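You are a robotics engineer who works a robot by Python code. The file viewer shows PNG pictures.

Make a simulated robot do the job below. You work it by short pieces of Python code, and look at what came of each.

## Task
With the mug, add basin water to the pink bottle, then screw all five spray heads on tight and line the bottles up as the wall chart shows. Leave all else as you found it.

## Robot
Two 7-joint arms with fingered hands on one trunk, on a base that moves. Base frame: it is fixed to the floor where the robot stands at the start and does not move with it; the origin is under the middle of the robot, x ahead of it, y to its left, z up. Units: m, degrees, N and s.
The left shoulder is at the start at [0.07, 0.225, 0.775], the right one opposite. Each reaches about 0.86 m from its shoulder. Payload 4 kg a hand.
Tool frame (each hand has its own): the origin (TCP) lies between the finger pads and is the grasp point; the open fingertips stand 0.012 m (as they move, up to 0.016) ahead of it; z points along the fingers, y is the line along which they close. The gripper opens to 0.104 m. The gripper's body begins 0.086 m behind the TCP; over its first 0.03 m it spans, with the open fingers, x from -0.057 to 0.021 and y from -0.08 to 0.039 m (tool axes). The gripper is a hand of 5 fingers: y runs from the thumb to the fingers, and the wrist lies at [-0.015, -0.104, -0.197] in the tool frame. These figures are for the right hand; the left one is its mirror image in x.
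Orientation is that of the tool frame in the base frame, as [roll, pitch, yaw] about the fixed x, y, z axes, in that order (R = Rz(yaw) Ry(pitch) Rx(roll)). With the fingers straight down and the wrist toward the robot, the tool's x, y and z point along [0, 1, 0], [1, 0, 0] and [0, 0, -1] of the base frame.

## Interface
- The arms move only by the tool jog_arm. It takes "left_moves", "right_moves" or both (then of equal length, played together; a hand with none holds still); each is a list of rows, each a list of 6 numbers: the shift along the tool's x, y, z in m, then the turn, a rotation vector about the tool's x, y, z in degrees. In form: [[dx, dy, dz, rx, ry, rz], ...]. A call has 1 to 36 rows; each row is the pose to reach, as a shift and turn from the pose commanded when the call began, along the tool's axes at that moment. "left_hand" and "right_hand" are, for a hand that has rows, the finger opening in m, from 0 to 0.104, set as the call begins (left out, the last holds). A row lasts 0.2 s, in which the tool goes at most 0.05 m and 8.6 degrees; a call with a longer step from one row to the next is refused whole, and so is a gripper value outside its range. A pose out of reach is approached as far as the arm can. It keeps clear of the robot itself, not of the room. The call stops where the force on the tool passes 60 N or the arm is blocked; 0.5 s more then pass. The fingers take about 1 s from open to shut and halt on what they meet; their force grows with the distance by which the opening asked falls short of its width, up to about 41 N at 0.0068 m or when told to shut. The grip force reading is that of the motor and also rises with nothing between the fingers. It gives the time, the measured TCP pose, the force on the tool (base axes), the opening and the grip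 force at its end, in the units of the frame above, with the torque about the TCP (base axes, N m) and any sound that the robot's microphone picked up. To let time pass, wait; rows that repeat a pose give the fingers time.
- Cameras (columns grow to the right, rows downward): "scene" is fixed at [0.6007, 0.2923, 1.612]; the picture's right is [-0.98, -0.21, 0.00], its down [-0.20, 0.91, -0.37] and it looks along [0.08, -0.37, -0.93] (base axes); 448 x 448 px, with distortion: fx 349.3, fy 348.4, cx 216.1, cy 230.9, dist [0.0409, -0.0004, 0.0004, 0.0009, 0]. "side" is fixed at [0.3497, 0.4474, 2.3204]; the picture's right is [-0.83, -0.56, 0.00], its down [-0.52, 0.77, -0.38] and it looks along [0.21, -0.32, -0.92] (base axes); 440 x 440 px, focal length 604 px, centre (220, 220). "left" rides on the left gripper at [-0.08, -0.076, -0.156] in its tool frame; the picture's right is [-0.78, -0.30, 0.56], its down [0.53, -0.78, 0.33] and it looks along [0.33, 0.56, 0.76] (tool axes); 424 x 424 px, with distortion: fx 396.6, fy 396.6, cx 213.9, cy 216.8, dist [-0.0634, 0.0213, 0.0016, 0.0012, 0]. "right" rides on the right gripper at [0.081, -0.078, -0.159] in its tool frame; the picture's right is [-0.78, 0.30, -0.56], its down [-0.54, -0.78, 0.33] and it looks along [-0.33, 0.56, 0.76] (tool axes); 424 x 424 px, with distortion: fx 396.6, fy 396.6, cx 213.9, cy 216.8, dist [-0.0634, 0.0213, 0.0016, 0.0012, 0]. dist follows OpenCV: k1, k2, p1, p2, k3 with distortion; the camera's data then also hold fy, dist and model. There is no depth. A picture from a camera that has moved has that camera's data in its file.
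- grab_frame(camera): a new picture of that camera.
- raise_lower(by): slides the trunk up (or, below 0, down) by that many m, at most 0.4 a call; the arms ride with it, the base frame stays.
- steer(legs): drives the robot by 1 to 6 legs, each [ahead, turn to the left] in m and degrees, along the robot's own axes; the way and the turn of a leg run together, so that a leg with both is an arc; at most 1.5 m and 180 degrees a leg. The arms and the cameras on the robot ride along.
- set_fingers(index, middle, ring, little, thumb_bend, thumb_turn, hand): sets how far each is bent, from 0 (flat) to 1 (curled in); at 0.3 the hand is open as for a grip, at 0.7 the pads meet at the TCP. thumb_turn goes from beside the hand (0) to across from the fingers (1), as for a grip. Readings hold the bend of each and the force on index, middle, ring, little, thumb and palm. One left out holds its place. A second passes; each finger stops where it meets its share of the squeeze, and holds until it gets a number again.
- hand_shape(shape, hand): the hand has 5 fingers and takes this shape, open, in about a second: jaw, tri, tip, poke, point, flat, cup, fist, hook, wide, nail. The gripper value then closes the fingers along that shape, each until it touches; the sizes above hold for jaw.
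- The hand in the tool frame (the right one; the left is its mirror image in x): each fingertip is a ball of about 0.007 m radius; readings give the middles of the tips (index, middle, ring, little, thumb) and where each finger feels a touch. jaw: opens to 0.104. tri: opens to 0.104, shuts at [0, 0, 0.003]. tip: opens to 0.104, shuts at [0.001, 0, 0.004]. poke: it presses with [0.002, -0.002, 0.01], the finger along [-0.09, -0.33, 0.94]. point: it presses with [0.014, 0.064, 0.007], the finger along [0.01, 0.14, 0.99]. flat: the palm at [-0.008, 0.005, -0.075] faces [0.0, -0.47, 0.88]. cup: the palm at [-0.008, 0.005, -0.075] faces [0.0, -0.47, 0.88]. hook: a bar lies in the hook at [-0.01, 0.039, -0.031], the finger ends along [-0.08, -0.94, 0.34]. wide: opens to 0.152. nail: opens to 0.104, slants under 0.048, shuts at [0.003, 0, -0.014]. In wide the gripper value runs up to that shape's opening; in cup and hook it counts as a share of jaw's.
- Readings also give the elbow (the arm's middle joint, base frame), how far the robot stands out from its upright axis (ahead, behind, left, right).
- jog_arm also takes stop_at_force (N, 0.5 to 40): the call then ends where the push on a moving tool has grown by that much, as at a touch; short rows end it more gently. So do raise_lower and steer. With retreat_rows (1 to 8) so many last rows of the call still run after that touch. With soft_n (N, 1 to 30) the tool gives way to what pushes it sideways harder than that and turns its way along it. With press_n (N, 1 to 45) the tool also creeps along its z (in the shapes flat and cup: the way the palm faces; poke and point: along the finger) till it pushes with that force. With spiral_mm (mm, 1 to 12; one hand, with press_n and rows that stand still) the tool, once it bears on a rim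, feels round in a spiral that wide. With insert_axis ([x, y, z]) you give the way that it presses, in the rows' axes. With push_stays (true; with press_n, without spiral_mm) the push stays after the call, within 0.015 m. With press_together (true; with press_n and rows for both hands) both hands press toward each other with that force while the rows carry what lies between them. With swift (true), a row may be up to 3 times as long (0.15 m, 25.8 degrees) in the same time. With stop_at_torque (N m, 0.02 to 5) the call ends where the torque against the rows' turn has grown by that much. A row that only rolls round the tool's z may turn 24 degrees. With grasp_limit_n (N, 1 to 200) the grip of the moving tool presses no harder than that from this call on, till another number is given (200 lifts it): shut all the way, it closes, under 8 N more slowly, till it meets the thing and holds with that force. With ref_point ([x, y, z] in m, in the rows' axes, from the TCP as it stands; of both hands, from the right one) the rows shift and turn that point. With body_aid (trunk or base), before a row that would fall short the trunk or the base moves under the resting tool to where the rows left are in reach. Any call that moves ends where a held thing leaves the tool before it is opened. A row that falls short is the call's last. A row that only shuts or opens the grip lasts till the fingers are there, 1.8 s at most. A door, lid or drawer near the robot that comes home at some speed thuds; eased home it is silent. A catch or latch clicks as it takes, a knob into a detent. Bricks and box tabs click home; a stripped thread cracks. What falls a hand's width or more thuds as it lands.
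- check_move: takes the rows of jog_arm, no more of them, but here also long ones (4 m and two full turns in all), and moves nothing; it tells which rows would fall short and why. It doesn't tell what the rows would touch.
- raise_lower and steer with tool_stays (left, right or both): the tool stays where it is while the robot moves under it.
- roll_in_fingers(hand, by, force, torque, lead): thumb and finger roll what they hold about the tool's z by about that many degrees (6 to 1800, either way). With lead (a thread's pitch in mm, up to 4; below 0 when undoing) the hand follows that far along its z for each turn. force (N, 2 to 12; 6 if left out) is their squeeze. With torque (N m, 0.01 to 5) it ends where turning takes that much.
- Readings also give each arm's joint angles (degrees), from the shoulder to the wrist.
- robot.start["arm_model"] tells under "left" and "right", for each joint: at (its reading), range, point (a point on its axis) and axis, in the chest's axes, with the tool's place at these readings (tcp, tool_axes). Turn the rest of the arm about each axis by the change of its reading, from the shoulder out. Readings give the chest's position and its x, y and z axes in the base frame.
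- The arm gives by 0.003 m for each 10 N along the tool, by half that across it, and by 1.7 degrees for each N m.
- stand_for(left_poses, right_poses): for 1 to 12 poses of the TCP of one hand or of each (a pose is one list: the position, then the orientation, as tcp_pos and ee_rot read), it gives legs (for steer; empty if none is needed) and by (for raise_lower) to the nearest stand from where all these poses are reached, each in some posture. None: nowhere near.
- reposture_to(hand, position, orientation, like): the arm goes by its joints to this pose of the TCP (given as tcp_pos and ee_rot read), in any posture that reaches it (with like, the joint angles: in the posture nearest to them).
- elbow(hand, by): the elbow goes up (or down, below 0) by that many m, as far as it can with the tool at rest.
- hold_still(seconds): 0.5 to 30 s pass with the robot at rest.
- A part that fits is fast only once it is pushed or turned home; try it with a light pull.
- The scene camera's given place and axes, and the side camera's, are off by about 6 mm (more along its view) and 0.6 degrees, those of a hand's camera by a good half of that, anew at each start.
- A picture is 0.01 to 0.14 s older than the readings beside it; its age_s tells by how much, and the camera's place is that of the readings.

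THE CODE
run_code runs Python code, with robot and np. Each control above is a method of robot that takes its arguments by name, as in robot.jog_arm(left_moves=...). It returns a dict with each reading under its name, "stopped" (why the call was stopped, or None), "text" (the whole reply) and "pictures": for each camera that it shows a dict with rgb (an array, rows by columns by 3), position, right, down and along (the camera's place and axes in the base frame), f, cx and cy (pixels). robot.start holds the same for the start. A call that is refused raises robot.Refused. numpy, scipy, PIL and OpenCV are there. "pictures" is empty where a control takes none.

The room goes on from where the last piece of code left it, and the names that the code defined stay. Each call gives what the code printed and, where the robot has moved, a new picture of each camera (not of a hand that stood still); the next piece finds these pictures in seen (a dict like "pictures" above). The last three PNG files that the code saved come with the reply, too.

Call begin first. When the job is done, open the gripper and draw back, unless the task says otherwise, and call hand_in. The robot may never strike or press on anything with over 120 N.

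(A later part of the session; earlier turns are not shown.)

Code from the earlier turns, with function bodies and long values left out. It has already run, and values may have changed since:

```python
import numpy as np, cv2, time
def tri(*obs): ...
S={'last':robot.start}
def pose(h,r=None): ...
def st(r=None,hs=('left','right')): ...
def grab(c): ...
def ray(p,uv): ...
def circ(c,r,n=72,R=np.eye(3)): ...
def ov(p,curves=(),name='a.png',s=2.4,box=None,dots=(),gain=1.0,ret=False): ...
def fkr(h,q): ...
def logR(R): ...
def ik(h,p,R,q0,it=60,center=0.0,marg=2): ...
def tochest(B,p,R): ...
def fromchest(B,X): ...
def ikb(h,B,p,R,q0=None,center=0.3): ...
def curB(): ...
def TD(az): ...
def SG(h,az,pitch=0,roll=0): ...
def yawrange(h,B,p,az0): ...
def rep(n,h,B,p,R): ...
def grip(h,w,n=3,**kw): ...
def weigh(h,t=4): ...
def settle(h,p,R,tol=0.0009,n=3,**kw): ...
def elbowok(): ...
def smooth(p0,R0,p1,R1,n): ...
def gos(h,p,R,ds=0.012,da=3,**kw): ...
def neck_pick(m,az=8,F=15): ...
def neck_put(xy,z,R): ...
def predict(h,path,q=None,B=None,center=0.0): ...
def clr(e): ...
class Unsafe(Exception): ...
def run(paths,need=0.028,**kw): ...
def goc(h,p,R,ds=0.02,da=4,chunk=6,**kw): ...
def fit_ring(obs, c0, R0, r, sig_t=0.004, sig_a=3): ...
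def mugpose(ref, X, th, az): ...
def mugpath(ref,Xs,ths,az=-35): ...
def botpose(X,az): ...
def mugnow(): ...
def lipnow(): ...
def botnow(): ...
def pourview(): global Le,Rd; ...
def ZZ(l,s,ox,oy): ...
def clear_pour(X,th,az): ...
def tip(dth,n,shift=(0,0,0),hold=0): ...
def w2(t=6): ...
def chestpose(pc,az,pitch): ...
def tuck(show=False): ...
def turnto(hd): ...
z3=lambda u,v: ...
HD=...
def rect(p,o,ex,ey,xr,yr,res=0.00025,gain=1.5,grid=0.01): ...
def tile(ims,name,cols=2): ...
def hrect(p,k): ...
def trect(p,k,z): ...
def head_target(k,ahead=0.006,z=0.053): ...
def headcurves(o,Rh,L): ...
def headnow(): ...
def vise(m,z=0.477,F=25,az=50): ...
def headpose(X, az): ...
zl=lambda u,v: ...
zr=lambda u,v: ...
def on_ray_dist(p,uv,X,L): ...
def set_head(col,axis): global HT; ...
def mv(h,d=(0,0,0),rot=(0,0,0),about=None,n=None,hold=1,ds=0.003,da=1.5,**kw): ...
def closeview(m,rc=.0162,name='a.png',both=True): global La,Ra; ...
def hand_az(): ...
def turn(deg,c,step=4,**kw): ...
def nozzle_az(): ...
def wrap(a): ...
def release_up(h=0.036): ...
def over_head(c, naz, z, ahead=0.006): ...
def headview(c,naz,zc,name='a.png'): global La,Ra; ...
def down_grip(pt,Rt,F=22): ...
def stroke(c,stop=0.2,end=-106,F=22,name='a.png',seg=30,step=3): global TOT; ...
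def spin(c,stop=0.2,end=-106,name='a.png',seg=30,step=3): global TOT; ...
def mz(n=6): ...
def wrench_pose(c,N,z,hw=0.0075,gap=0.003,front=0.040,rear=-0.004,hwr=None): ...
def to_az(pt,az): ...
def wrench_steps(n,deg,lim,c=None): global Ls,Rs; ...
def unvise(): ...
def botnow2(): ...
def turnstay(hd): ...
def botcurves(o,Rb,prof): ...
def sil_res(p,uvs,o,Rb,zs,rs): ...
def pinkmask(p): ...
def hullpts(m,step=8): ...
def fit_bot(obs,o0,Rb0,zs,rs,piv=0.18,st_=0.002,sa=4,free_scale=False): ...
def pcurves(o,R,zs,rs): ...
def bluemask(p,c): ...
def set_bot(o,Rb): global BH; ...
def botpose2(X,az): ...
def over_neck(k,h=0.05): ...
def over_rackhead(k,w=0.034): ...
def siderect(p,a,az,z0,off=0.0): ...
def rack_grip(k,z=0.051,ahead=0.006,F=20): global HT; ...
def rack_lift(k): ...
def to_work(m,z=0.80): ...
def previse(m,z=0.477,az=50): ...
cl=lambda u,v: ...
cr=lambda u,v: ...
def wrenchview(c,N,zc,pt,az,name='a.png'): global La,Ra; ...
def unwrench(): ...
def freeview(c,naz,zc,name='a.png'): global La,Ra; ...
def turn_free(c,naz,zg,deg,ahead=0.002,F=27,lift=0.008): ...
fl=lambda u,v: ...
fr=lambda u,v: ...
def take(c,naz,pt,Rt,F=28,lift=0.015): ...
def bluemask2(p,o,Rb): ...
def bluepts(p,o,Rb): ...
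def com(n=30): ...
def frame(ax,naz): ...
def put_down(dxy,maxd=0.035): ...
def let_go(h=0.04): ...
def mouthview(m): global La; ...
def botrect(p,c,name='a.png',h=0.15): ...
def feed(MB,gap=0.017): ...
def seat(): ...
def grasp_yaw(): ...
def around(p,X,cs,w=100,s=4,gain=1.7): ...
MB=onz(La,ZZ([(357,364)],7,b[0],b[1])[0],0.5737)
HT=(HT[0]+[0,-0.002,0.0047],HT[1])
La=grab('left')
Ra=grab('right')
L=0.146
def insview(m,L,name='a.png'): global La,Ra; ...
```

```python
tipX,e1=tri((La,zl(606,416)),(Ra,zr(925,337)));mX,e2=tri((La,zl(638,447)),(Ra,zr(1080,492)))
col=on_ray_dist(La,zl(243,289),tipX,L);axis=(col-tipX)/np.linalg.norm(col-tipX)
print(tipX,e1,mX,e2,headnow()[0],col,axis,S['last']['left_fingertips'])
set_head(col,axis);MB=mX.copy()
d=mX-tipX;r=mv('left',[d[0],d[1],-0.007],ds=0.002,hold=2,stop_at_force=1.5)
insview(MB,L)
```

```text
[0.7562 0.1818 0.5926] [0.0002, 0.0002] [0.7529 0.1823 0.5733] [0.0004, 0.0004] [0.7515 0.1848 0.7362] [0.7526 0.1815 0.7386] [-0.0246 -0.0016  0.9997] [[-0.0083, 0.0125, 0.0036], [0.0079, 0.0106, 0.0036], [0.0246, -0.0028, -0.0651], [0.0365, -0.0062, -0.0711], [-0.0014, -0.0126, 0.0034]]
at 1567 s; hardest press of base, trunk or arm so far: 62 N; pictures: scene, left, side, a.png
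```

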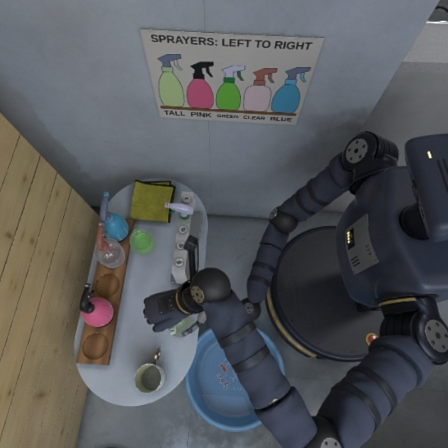

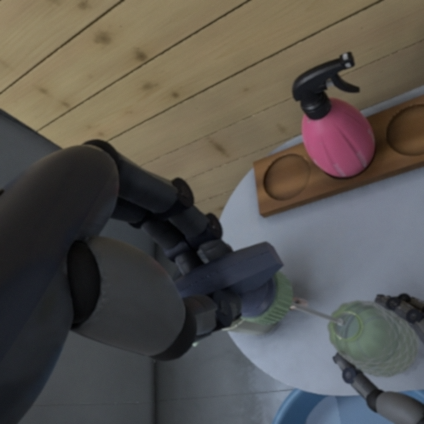

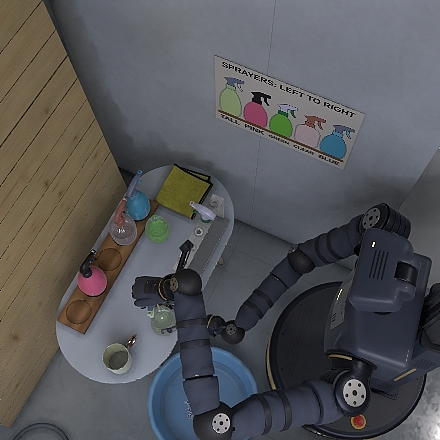

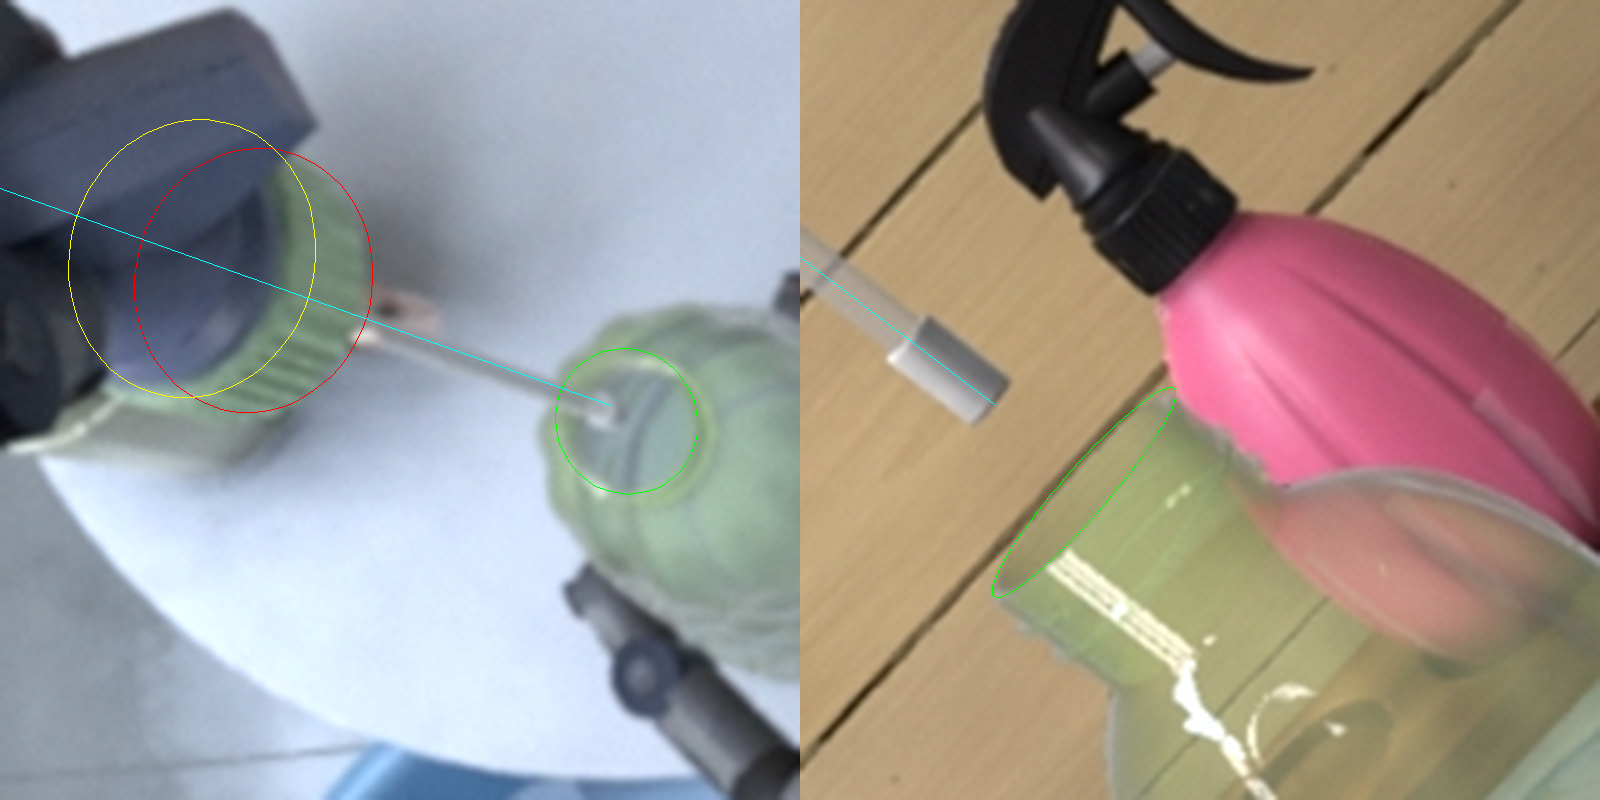

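```python
feed(MB,gap=0.015)
```

```text
left p [0.7461 0.184  0.6395] rot [-178.5, -0.2, -169.9] F [0.5, -0.4, -0.5] M [0.02, -0.03, -0.04] w 0.0081 ff [11.2, 11.4, 0.1, 0.1, 22.7, 0.0] q [103.0, 13.1, -108.2, 74.1, 84.9, -107.6, 140.9] elb [0.5107, 0.2725, 0.8946]
t 1578.2 base [0.2087, -0.0996, 15.3] chest [0.2085, -0.0997, 0.8251]
[ 0.0018 -0.0002  0.0144]
at 1578 s; hardest press of base, trunk or arm so far: 62 N; pictures: scene, right, left, side, a.png
```

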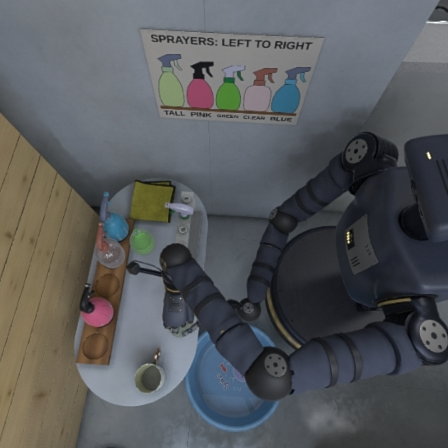

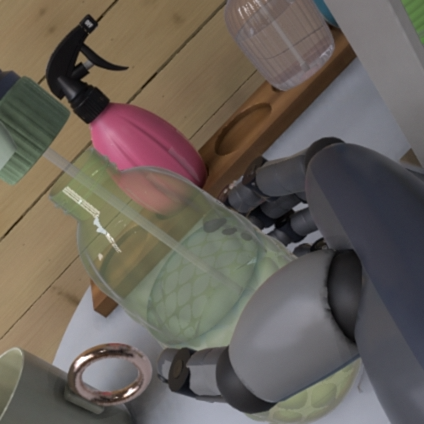

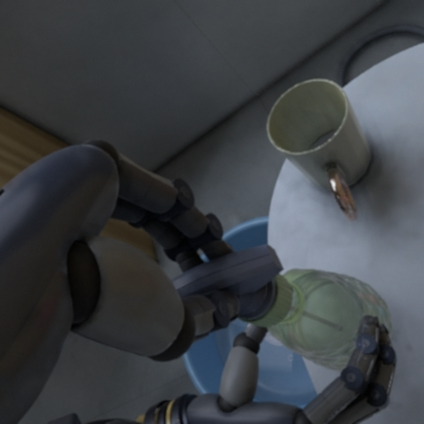

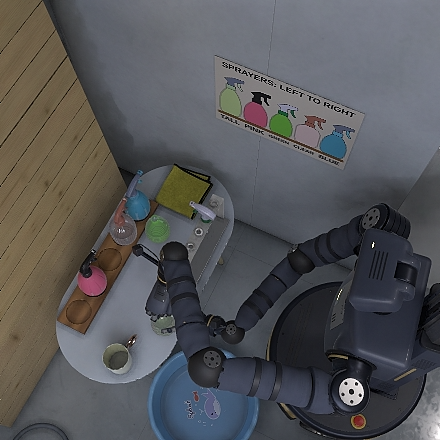

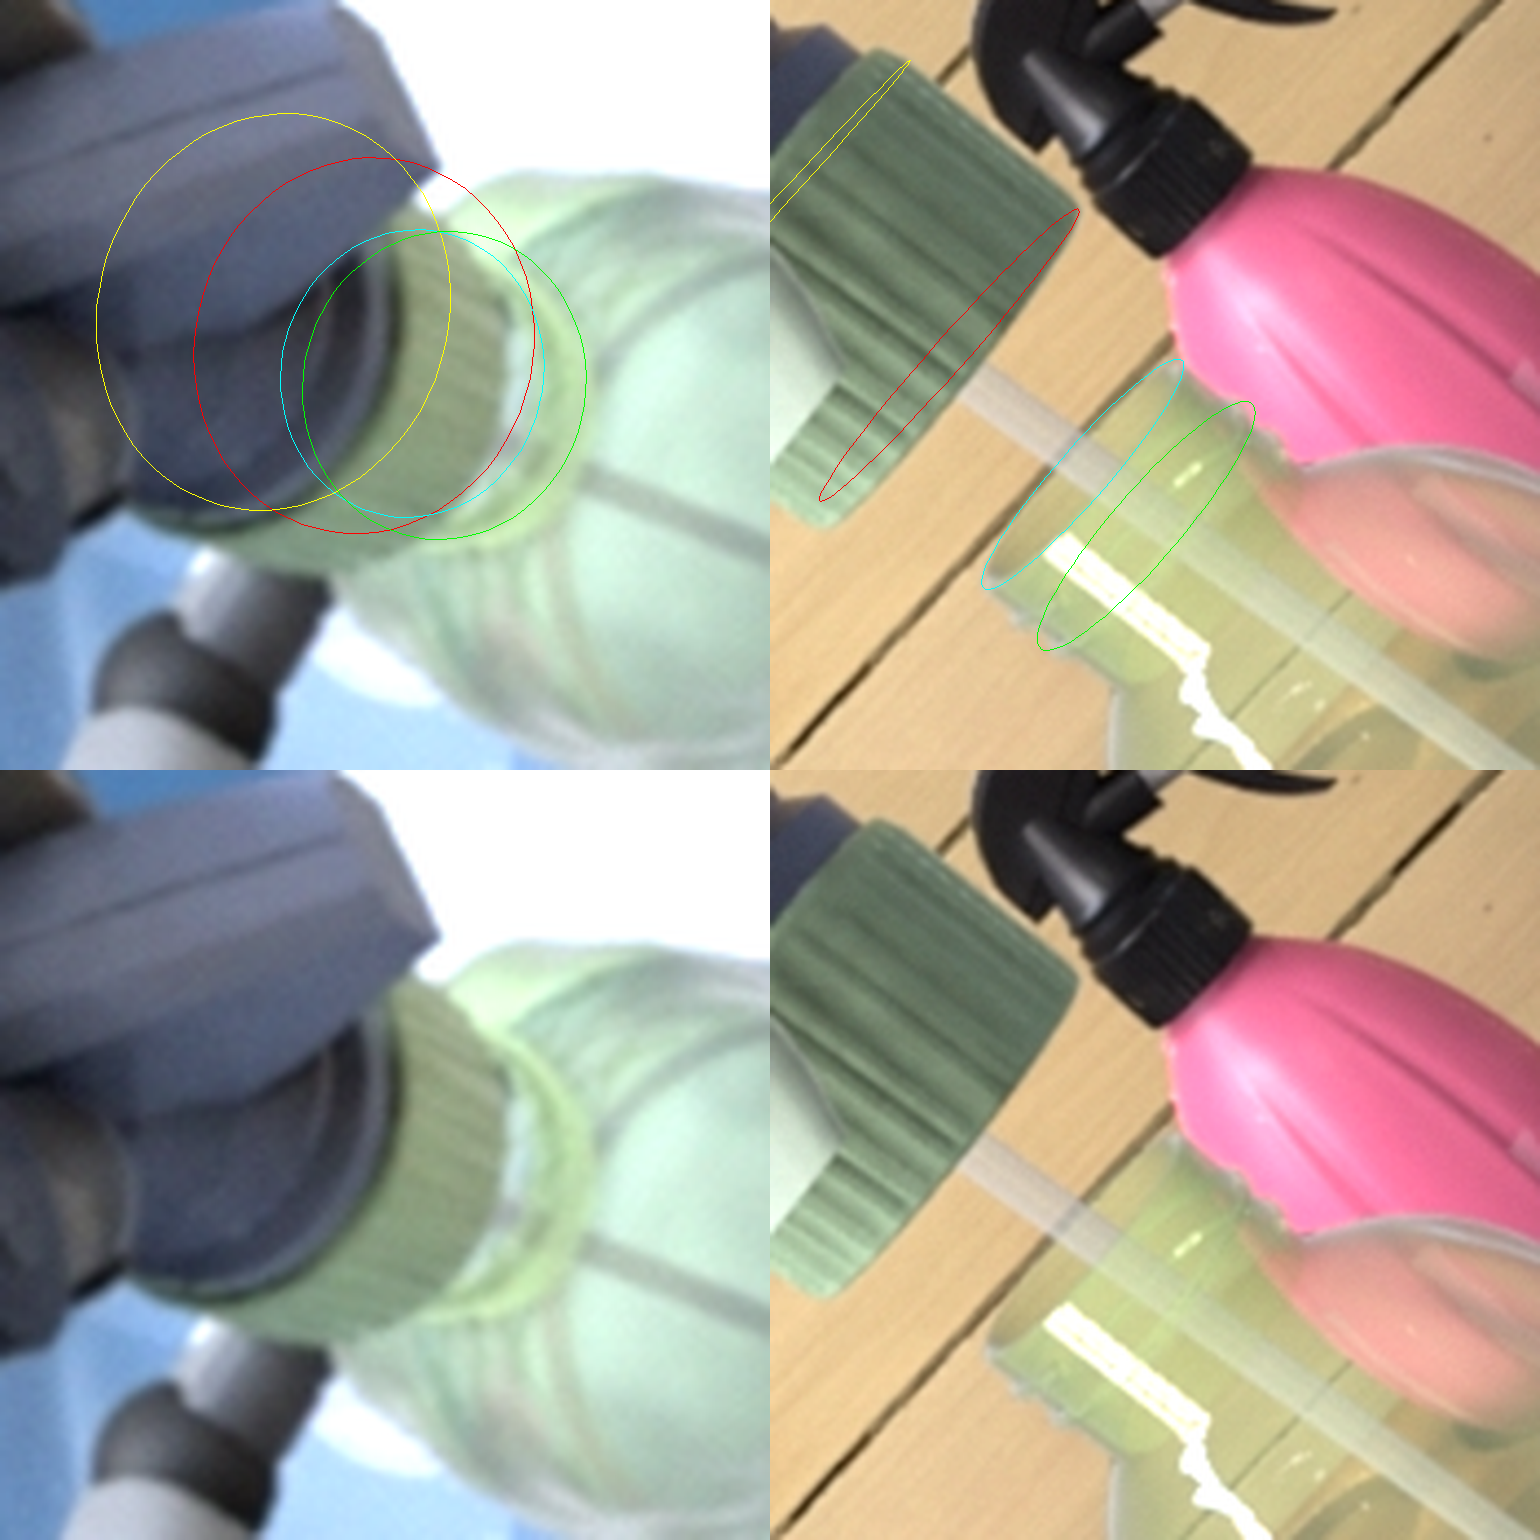

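```python
colX,e1=tri((La,cl(338,385)),(Ra,cr(952,371)));mX2,e2=tri((La,cl(416,381)),(Ra,cr(1084,474)))
print(colX,e1,mX2,e2,mX2-colX)
def linedir(pa,a1,a2,pb,b1,b2):
    n1=np.cross(ray(pa,a1)[1],ray(pa,a2)[1]);n2=np.cross(ray(pb,b1)[1],ray(pb,b2)[1]);d=np.cross(n1/np.linalg.norm(n1),n2/np.linalg.norm(n2));s=np.linalg.norm(d);return d/s*np.sign(d[2]),s
print(linedir(La,cl(505,442),cl(770,545),Ra,cr(970,385),cr(1540,768)),headnow()[1][:,2])
print(linedir(La,cl(338,385),(341,328),Ra,cr(952,371),(232,283)))
tile([ov(La,[np.array([mX2+[0,0,.02],mX2-[0,0,.16]])],gain=1.8,s=4,box=(220,220,420,420),ret=True),ov(Ra,[np.array([mX2+[0,0,.02],mX2-[0,0,.16]])],gain=1.4,s=2.6,box=(0,60,308,368),ret=True)],'a.png')
```

```text
[0.7508 0.1807 0.5864] [0.0012, 0.0012] [0.753  0.1819 0.5729] [0.0005, 0.0005] [ 0.0021  0.0012 -0.0135]
(array([-0.0701,  0.0721,  0.9949]), np.float64(0.8315564091846541)) [-0.006   0.0022  1.    ]
(array([-0.0463,  0.057 ,  0.9973]), np.float64(0.828545192669555))
at 1578 s; hardest press of base, trunk or arm so far: 62 N; pictures: a.png
```

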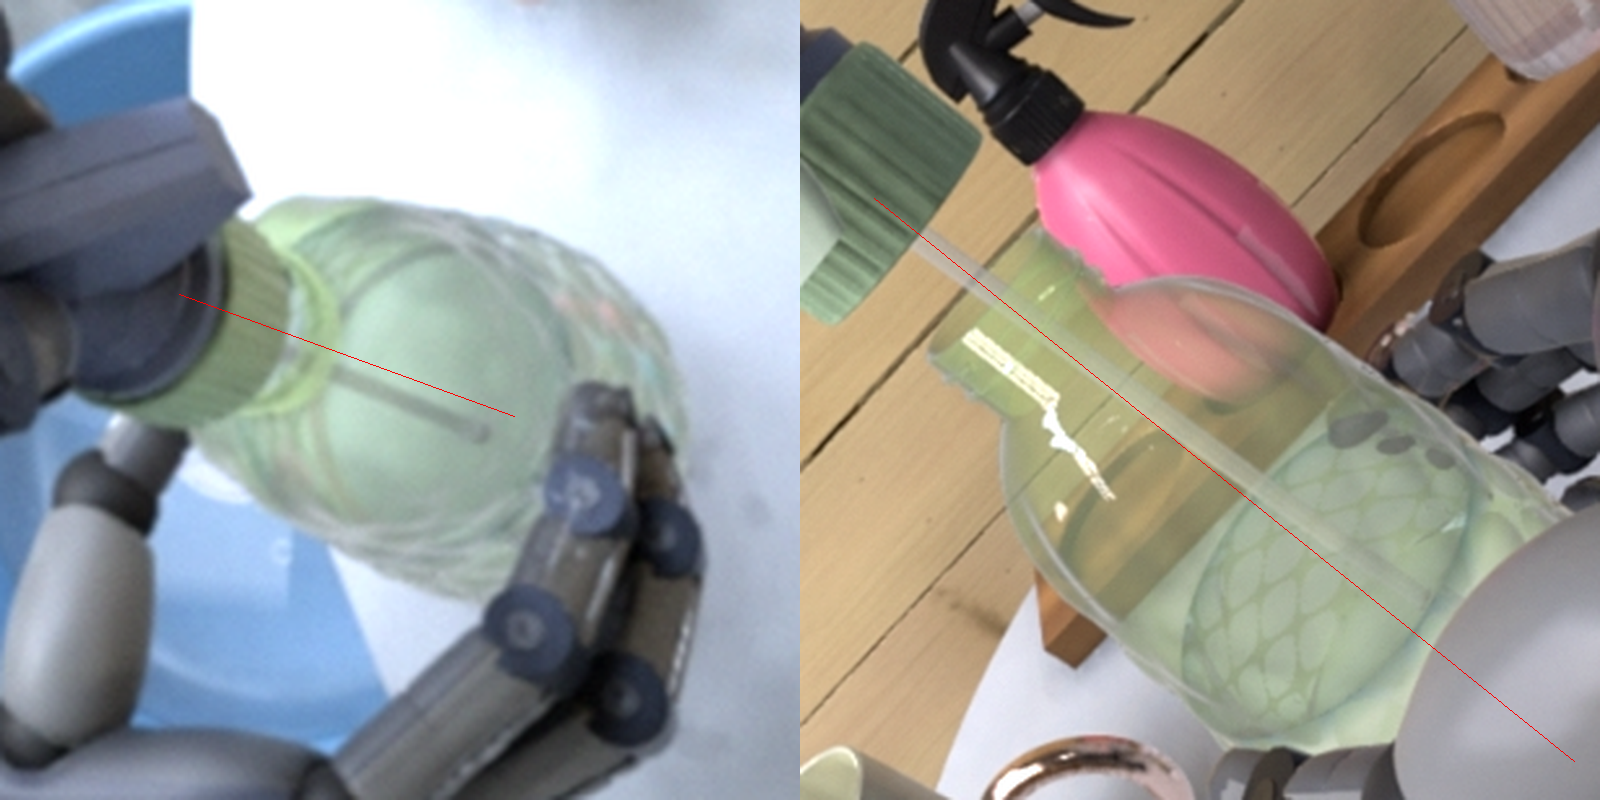

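```python
axis=linedir(La,cl(338,385),ZZ([(480,434)],4,220,220)[0],Ra,cr(952,371),ZZ([(1420-800,597)],2.6,0,60)[0])[0];print(axis)
MB=mX2.copy();set_head(colX,axis)
w=np.degrees(np.cross(axis,[0,0,1]));d=mX2-colX
r=mv('left',[d[0],d[1],d[2]+0.010],w,about=colX,ds=0.002,da=1,hold=2,stop_at_force=2)
closeview(MB,name='b.png',both=False);st(hs=['left'])
def axview(name='a.png'):
    tile([ov(La,[np.array([MB+[0,0,.02],MB-[0,0,.16]])],gain=1.8,s=4,box=(220,220,420,420),ret=True),ov(Ra,[np.array([MB+[0,0,.02],MB-[0,0,.16]])],gain=1.4,s=2.6,box=(0,60,308,368),ret=True)],name)
axview()
```

```text
[-0.0345  0.0534  0.998 ]
left p [0.7511 0.181  0.6376] rot [178.1, -1.5, -169.8] F [0.0, -0.6, -0.1] M [-0.05, 0.0, 0.01] w 0.0083 ff [11.5, 11.0, 0.0, 0.1, 22.5, 0.0] q [102.8, 9.6, -110.7, 70.2, 85.1, -108.7, 139.2] elb [0.52, 0.2578, 0.8945]
t 1579.6 base [0.2087, -0.0996, 15.3] chest [0.2086, -0.0994, 0.8268]
at 1580 s; hardest press of base, trunk or arm so far: 62 N; pictures: scene, left, side, b.png, a.png
```

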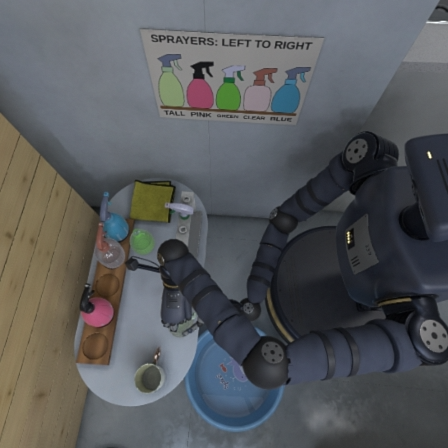

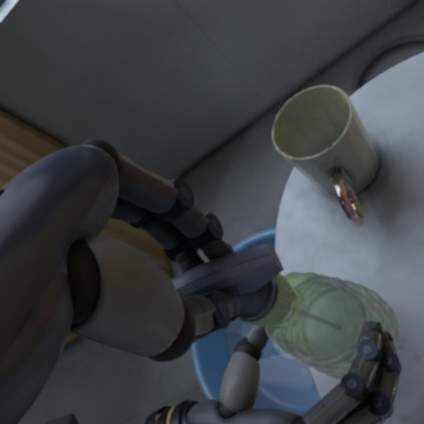

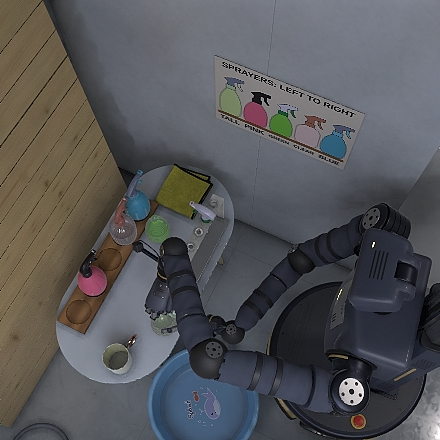

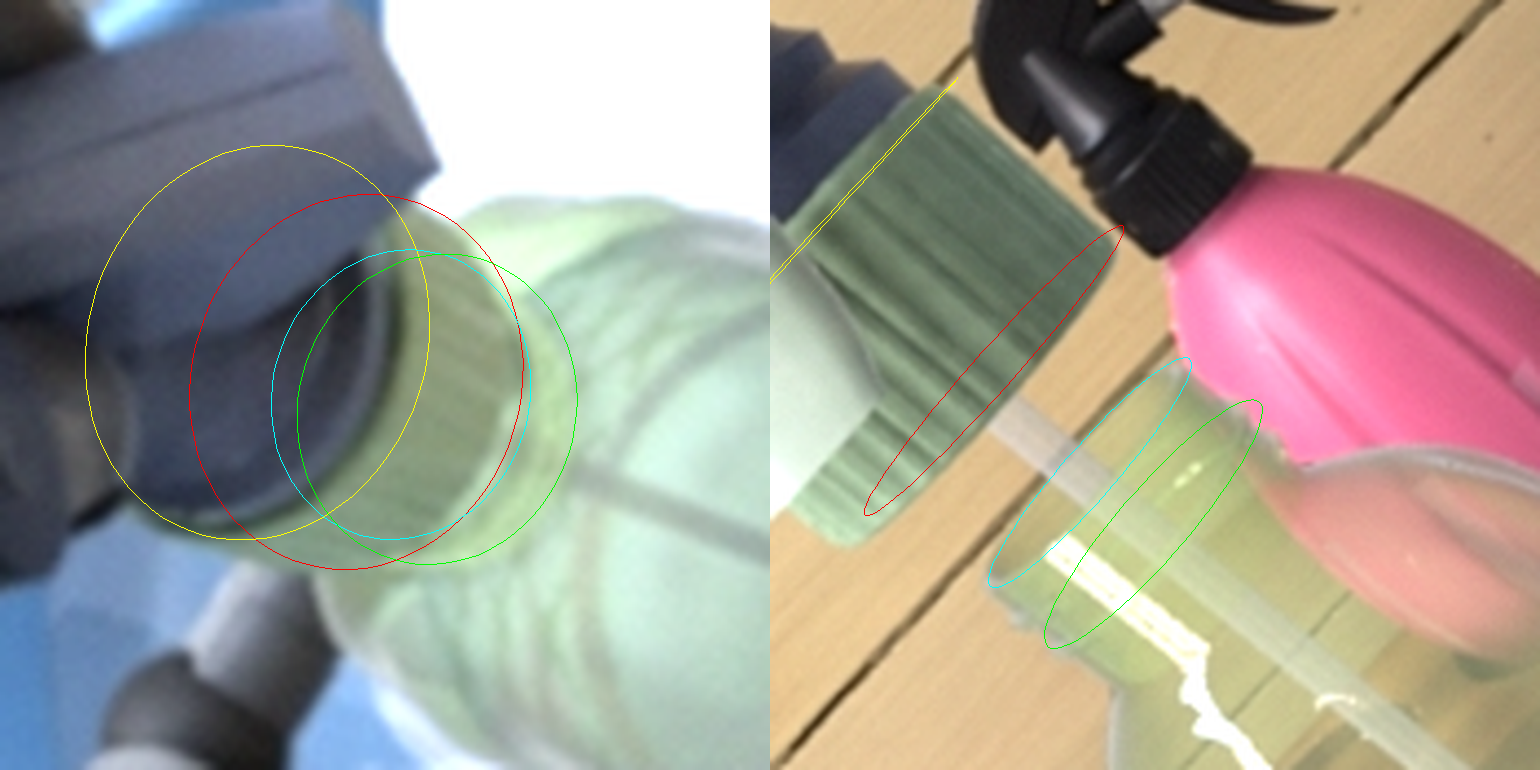

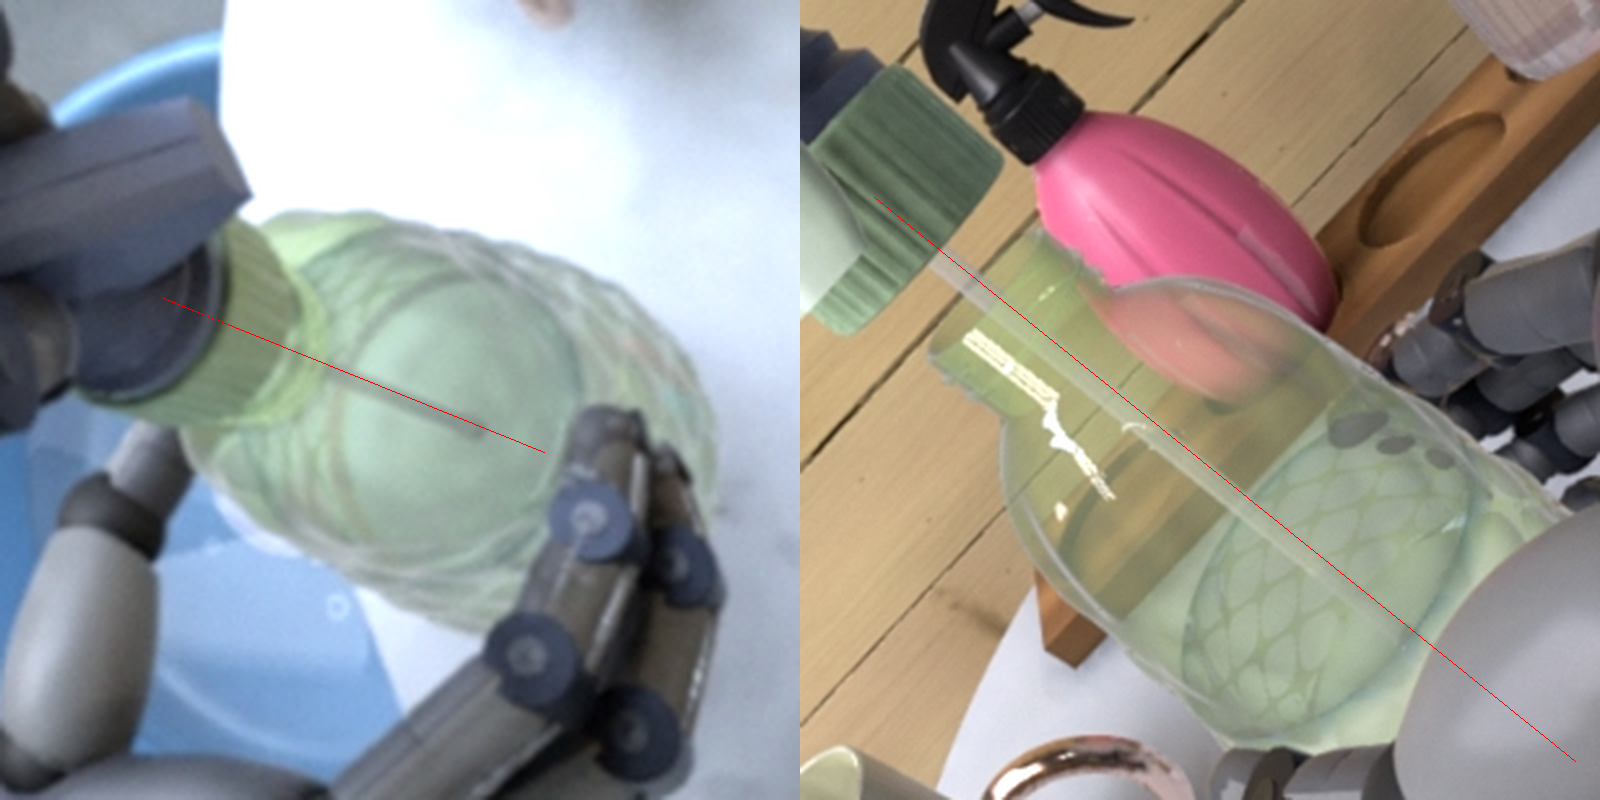

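```python
colX,e1=tri((La,cl(338,385)),(Ra,cr(982,396)));mX2,e2=tri((La,cl(400,398)),(Ra,cr(1084,474)))
d=mX2-colX;print(colX,e1,mX2,e2,d);MB=mX2.copy();set_head(colX,headnow()[1][:,2])
r=mv('left',[d[0],d[1],d[2]+0.005],ds=0.002,hold=2,stop_at_force=2)
s=seat();AXP=MB[:2].copy();TOT=0;ZS=pose('left')[0][2];HZ=HT[0][2]
if s>0.011:
    hit=spin(AXP);print(nozzle_az());st()
```

```text
[0.7519 0.1816 0.5833] [0.0009, 0.0009] [0.7528 0.1819 0.5728] [0.0005, 0.0005] [ 0.0009  0.0003 -0.0105]
STOPPED: stopped in row 15 (left hand): the force on the tool changed by as much as was asked; the commanded pose now lies on the row's line, as far along as the tool got
left mean F [-0.62, -0.6, 0.81] M [-0.02, -0.04, 0.05] ff [11.5, 10.6, 0.1, 0.0, 22.7, 0.0]
sank 0.015499999999999958 [-0.003   0.0007 -0.0101] [0.749  0.1821 0.617 ]
az 100.2 -> 70.4 z 0.6174 F [-0.48, -1.59, 2.98] M [-0.04, -0.02, 0.01] RM [-0.13, -0.09, -0.05] ff [12.1, 9.5, 0.0, 0.1, 22.8, 0.0] tips [0.0136, 0.011, -0.0132]
az 70.4 -> 40.1 z 0.6164 F [-1.45, -0.9, 1.93] M [-0.05, 0.03, 0.07] RM [-0.11, -0.03, -0.05] ff [11.7, 11.1, 0.1, 0.0, 24.1, 0.0] tips [0.0117, 0.011, -0.0134]
az 40.1 -> 10.2 z 0.6171 F [-1.77, 0.07, 2.71] M [0.0, 0.0, 0.04] RM [-0.09, -0.04, -0.01] ff [11.6, 11.1, 0.0, 0.0, 24.1, 0.1] tips [0.0117, 0.011, -0.0134]
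az 10.2 -> -20.0 z 0.6174 F [-1.51, 1.12, 2.76] M [0.0, 0.03, -0.02] RM [-0.09, -0.02, -0.01] ff [10.9, 11.6, 0.1, 0.0, 24.0, 0.0] tips [0.0116, 0.012, -0.0132]
az -20.0 -> -50.0 z 0.6155 F [-0.86, 1.63, 2.36] M [0.04, 0.04, 0.02] RM [-0.07, -0.04, 0.0] ff [11.0, 10.4, 0.0, 0.0, 22.7, 0.0] tips [0.0115, 0.012, -0.0132]
az -50.0 -> -80.0 z 0.6160 F [0.55, 1.13, 1.96] M [0.05, 0.0, 0.07] RM [-0.07, -0.02, -0.01] ff [12.0, 9.6, 0.0, 0.0, 22.9, 0.0] tips [0.0115, 0.0104, -0.013]
az -80.0 -> -105.9 z 0.6155 F [0.23, 1.31, 2.41] M [0.08, 0.01, 0.04] RM [-0.11, -0.06, -0.05] ff [11.6, 10.1, 0.0, 0.0, 23.0, 0.0] tips [0.0118, 0.0104, -0.0127]
total 206.0191993269804 hit False
-14.148161582262267
left p [0.755  0.1783 0.6155] rot [178.1, -2.0, -15.8] F [0.1, 1.2, 2.2] M [0.08, 0.01, 0.04] w 0.0094 ff [11.6, 10.1, 0.0, 0.0, 23.0, 0.0] q [86.2, 23.8, -84.9, 50.9, 124.0, -91.4, -94.0] elb [0.4837, 0.3293, 0.8092]
right p [0.7549 0.185  0.4917] rot [177.4, -78.0, 52.4] F [-0.4, -1.0, -0.3] M [-0.11, -0.06, -0.05] w 0.0551 ff [13.2, 8.2, 3.8, 2.3, 27.2, 0.0] q [32.1, -5.8, -71.0, 69.2, -53.1, -69.2, 172.6] elb [0.4924, -0.2026, 0.5539]
t 1603.2 base [0.2087, -0.0996, 15.3] chest [0.2084, -0.0994, 0.8269]
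at 1603 s; hardest press of base, trunk or arm so far: 62 N; pictures: scene, left, side, b.png, a.png
```

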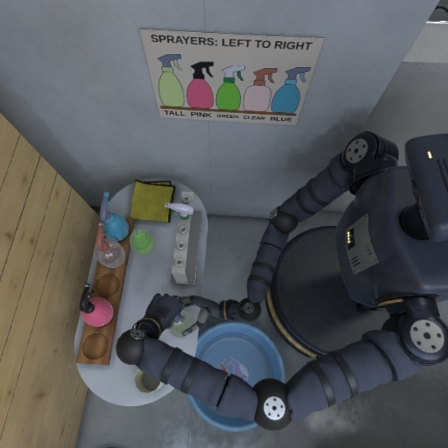

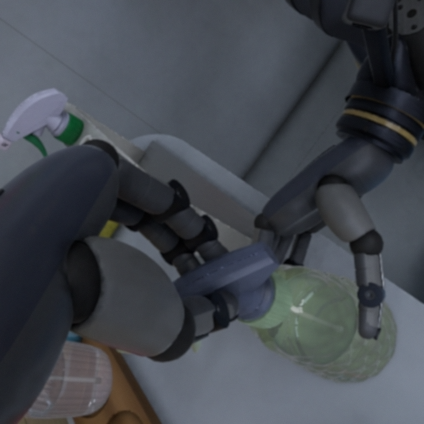

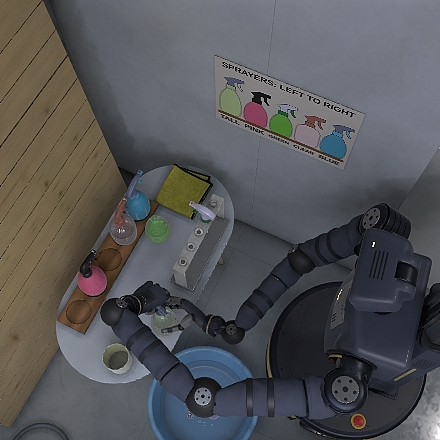

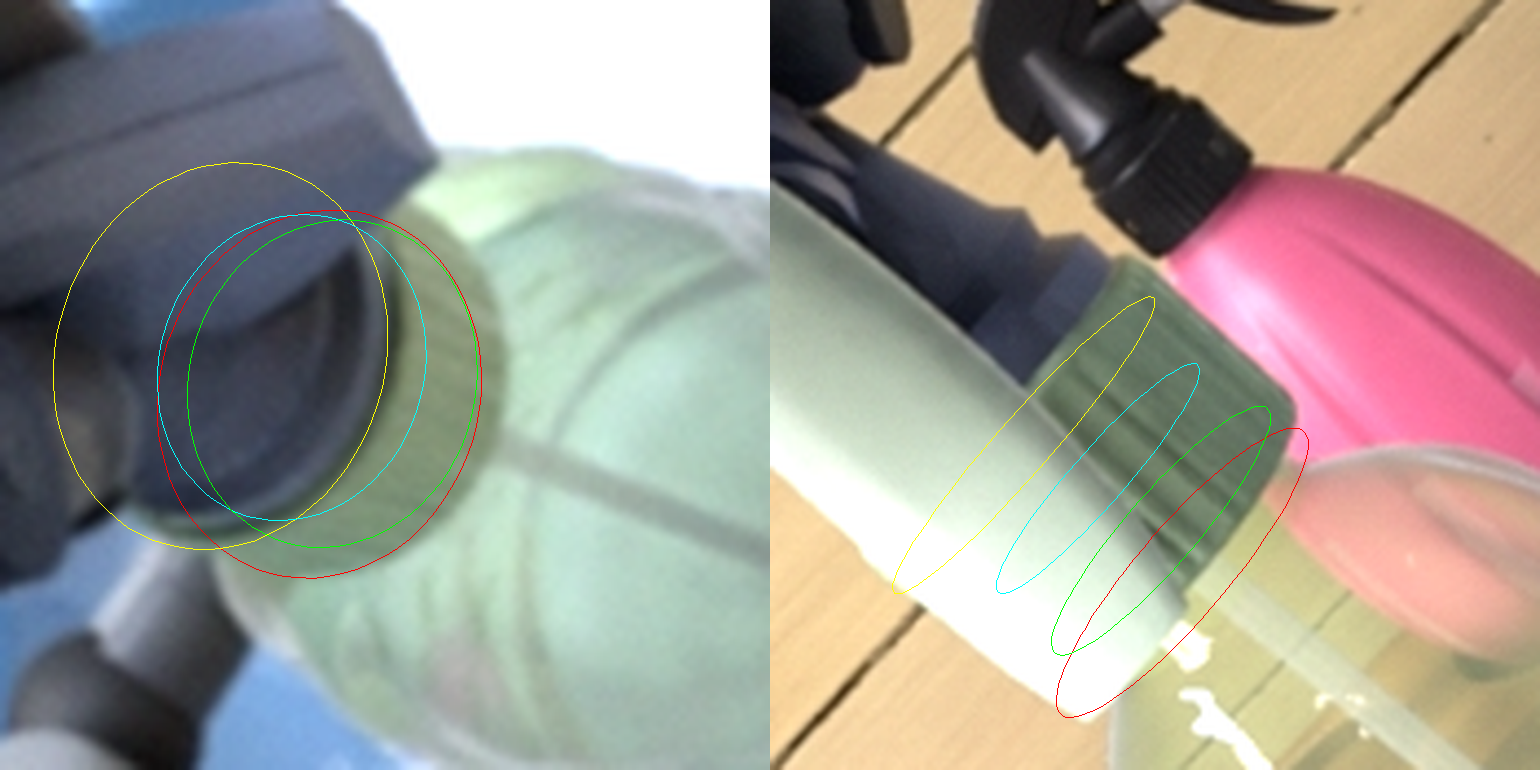

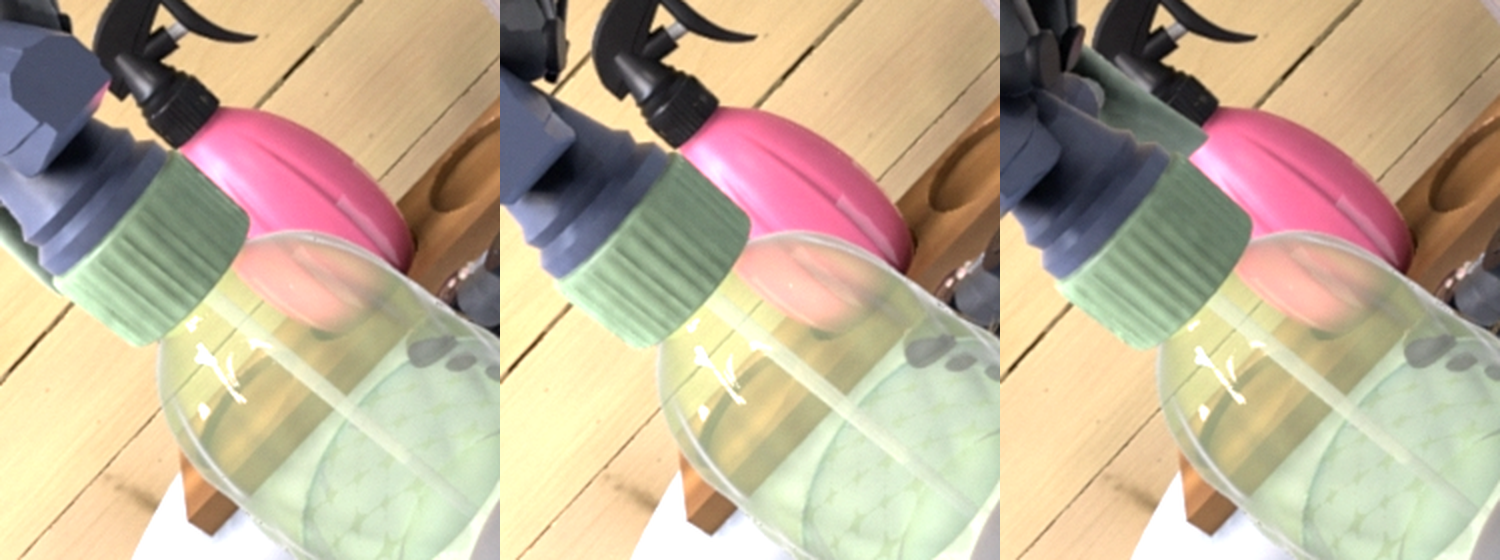

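```python
hit=stroke(AXP,name='b.png');print(nozzle_az())
if not hit:
    grip('right',0.0,n=3,grasp_limit_n=40)
    hit=stroke(AXP,F=28,seg=12,step=2.5,end=20);print(nozzle_az())
st()
```

```text
left w 0.0341 f 0.0 [0.1, 0.0, 0.0, 0.0, 0.1, 0.0] F [0.0, 0.0, -0.3] M [0.01, 0.01, 0.03] tips [[-0.0081, 0.0244, 0.0041], [0.0093, 0.0249, 0.0038], [0.0248, -0.007, -0.056], [0.0369, -0.0067, -0.0623], [0.0003, -0.0264, 0.0034]]
settled left [-0.0002  0.0013  0.0018] [-0.2 -0.1 -0.1]
left w 0.0056 f 22.0 [12.3, 11.0, 0.0, 0.0, 22.7, 0.1] F [-1.4, -0.1, -0.2] M [0.05, 0.01, 0.04] tips [[-0.0104, 0.0087, 0.0045], [0.0081, 0.011, 0.0039], [0.0247, -0.0067, -0.0629], [0.0364, -0.0076, -0.0681], [-0.0002, -0.013, 0.0033]]
az 75.8 -> 45.9 z 0.6130 F [0.74, 1.22, 3.53] M [0.04, -0.06, 0.01] RM [-0.11, -0.02, 0.0] ff [13.9, 10.3, 0.0, 0.0, 22.3, 0.0] tips [0.0106, 0.0108, -0.014]
az 45.9 -> 15.9 z 0.6136 F [1.14, 0.5, 3.18] M [0.0, -0.06, 0.03] RM [-0.15, -0.04, -0.02] ff [14.6, 9.6, 0.0, 0.0, 22.8, 0.1] tips [0.0106, 0.0108, -0.0143]
az 15.9 -> -14.1 z 0.6133 F [0.72, -0.45, 3.11] M [-0.04, -0.06, -0.04] RM [-0.2, -0.08, -0.03] ff [13.9, 9.8, 0.0, 0.1, 22.4, 0.0] tips [0.0097, 0.0107, -0.0139]
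az -14.1 -> -43.9 z 0.6117 F [2.04, -0.77, 3.3] M [-0.01, -0.01, 0.01] RM [-0.17, -0.16, -0.03] ff [14.0, 8.8, 0.1, 0.1, 20.9, 0.0] tips [0.0107, 0.0111, -0.014]
az -43.9 -> -74.3 z 0.6127 F [2.59, -1.23, 3.08] M [-0.03, -0.01, 0.04] RM [-0.13, -0.13, -0.04] ff [14.1, 10.1, 0.1, 0.0, 22.7, 0.0] tips [0.0117, 0.0111, -0.0136]
az -74.3 -> -104.1 z 0.6118 F [1.24, -3.62, 2.84] M [-0.08, 0.04, -0.02] RM [-0.2, -0.17, -0.04] ff [14.7, 9.6, 0.0, 0.0, 20.3, 0.0] tips [0.0121, 0.0099, -0.0129]
total 385.9157086443763 hit False
-191.2876743218632
right w 0.0496 f 39.7 [20.1, 10.9, 5.9, 3.3, 42.2, 0.0] F [-2.7, 3.2, 1.0] M [-0.31, -0.18, -0.04] tips [[0.0068, 0.0347, 0.0038], [-0.0105, 0.0406, 0.004], [-0.0271, 0.041, -0.0015], [-0.0429, 0.0396, -0.0123], [0.002, -0.0372, 0.0033]]
left w 0.0361 f 0.0 [0.0, 0.0, 0.0, 0.0, 0.1, 0.1] F [-0.8, 0.0, 0.5] M [-0.02, 0.02, 0.01] tips [[-0.0091, 0.0249, 0.0042], [0.0087, 0.0243, 0.0037], [0.0256, -0.0066, -0.0552], [0.0358, -0.0082, -0.0625], [0.0002, -0.0276, 0.003]]
settled left [ 0.0005  0.0003 -0.0004] [-0.4 -0.3  0.2]
left w 0.0056 f 28.4 [13.2, 14.9, 0.0, 0.0, 27.5, 0.0] F [0.0, -0.3, 0.0] M [0.05, 0.01, 0.0] tips [[-0.01, 0.0081, 0.0031], [0.0055, 0.0077, 0.004], [0.0244, -0.0076, -0.0622], [0.0358, -0.0077, -0.0678], [-0.0017, -0.0153, 0.0036]]
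az 76.7 -> 64.8 z 0.6121 F [1.03, 0.52, 3.06] M [0.0, -0.04, -0.03] RM [-0.24, -0.08, 0.06] ff [16.5, 11.7, 0.0, 0.0, 26.4, 0.0] tips [0.0095, 0.0074, -0.0153]
az 64.8 -> 52.9 z 0.6117 F [0.38, -0.69, 2.37] M [0.01, -0.02, 0.05] RM [-0.21, -0.13, -0.02] ff [17.8, 13.4, 0.0, 0.1, 30.4, 0.0] tips [0.0079, 0.0073, -0.0166]
az 52.9 -> 41.0 z 0.6120 F [1.3, 0.32, 3.32] M [0.04, -0.03, 0.12] RM [-0.22, -0.08, -0.05] ff [15.3, 13.5, 0.0, 0.1, 26.3, 0.0] tips [0.0073, 0.008, -0.0161]
az 41.0 -> 28.9 z 0.6111 F [0.59, 1.19, 2.91] M [0.01, -0.01, 0.07] RM [-0.2, -0.04, -0.07] ff [14.4, 15.0, 0.1, 0.1, 27.3, 0.0] tips [0.0082, 0.0068, -0.0171]
az 28.9 -> 20.2 z 0.6110 F [0.46, 1.07, 2.93] M [-0.03, -0.01, 0.2] RM [-0.21, -0.02, -0.14] ff [17.5, 13.0, 0.0, 0.0, 28.8, 0.0] tips [0.009, 0.006, -0.017]
n, up): [-0.322, 0.618]
robot x, y, heading: [0.2087, -0.0996, 15.3]
stands out: [0.647, 0.27, 0.478, 0.308]
chest position: [0.207, -0.0985, 0.8262]
chest axes: [[0.965, 0.2622, 0.0007], [-0.2622, 0.965, 0.0], [-0.0007, -0.0002, 1.0]]
hardest press of base, trunk or arm so far: 62 N
stops so far: 2
total 442.4174539585641 hit True
113.87027164012821
left p [0.7508 0.1892 0.611 ] rot [179.8, -0.5, 110.2] F [0.7, 0.8, 2.1] M [-0.03, -0.01, 0.2] w 0.0043 ff [17.5, 13.0, 0.0, 0.0, 28.8, 0.0] q [98.3, 36.8, -104.0, 102.5, 57.4, -70.0, 79.4] elb [0.4329, 0.3816, 0.8619]
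right p [0.7542 0.1843 0.4927] rot [176.6, -77.9, 52.9] F [-0.8, -0.4, 4.2] M [-0.21, -0.02, -0.14] w 0.049 ff [21.2, 12.3, 7.2, 2.4, 41.8, 0.0] q [31.6, -6.1, -70.1, 69.3, -53.8, -69.1, 172.0] elb [0.4935, -0.1973, 0.5519]
t 1662.8 base [0.2087, -0.0996, 15.3] chest [0.207, -0.0985, 0.8262]
at 1663 s; hardest press of base, trunk or arm so far: 62 N; pictures: scene, right, left, side, b.png, a.png
```

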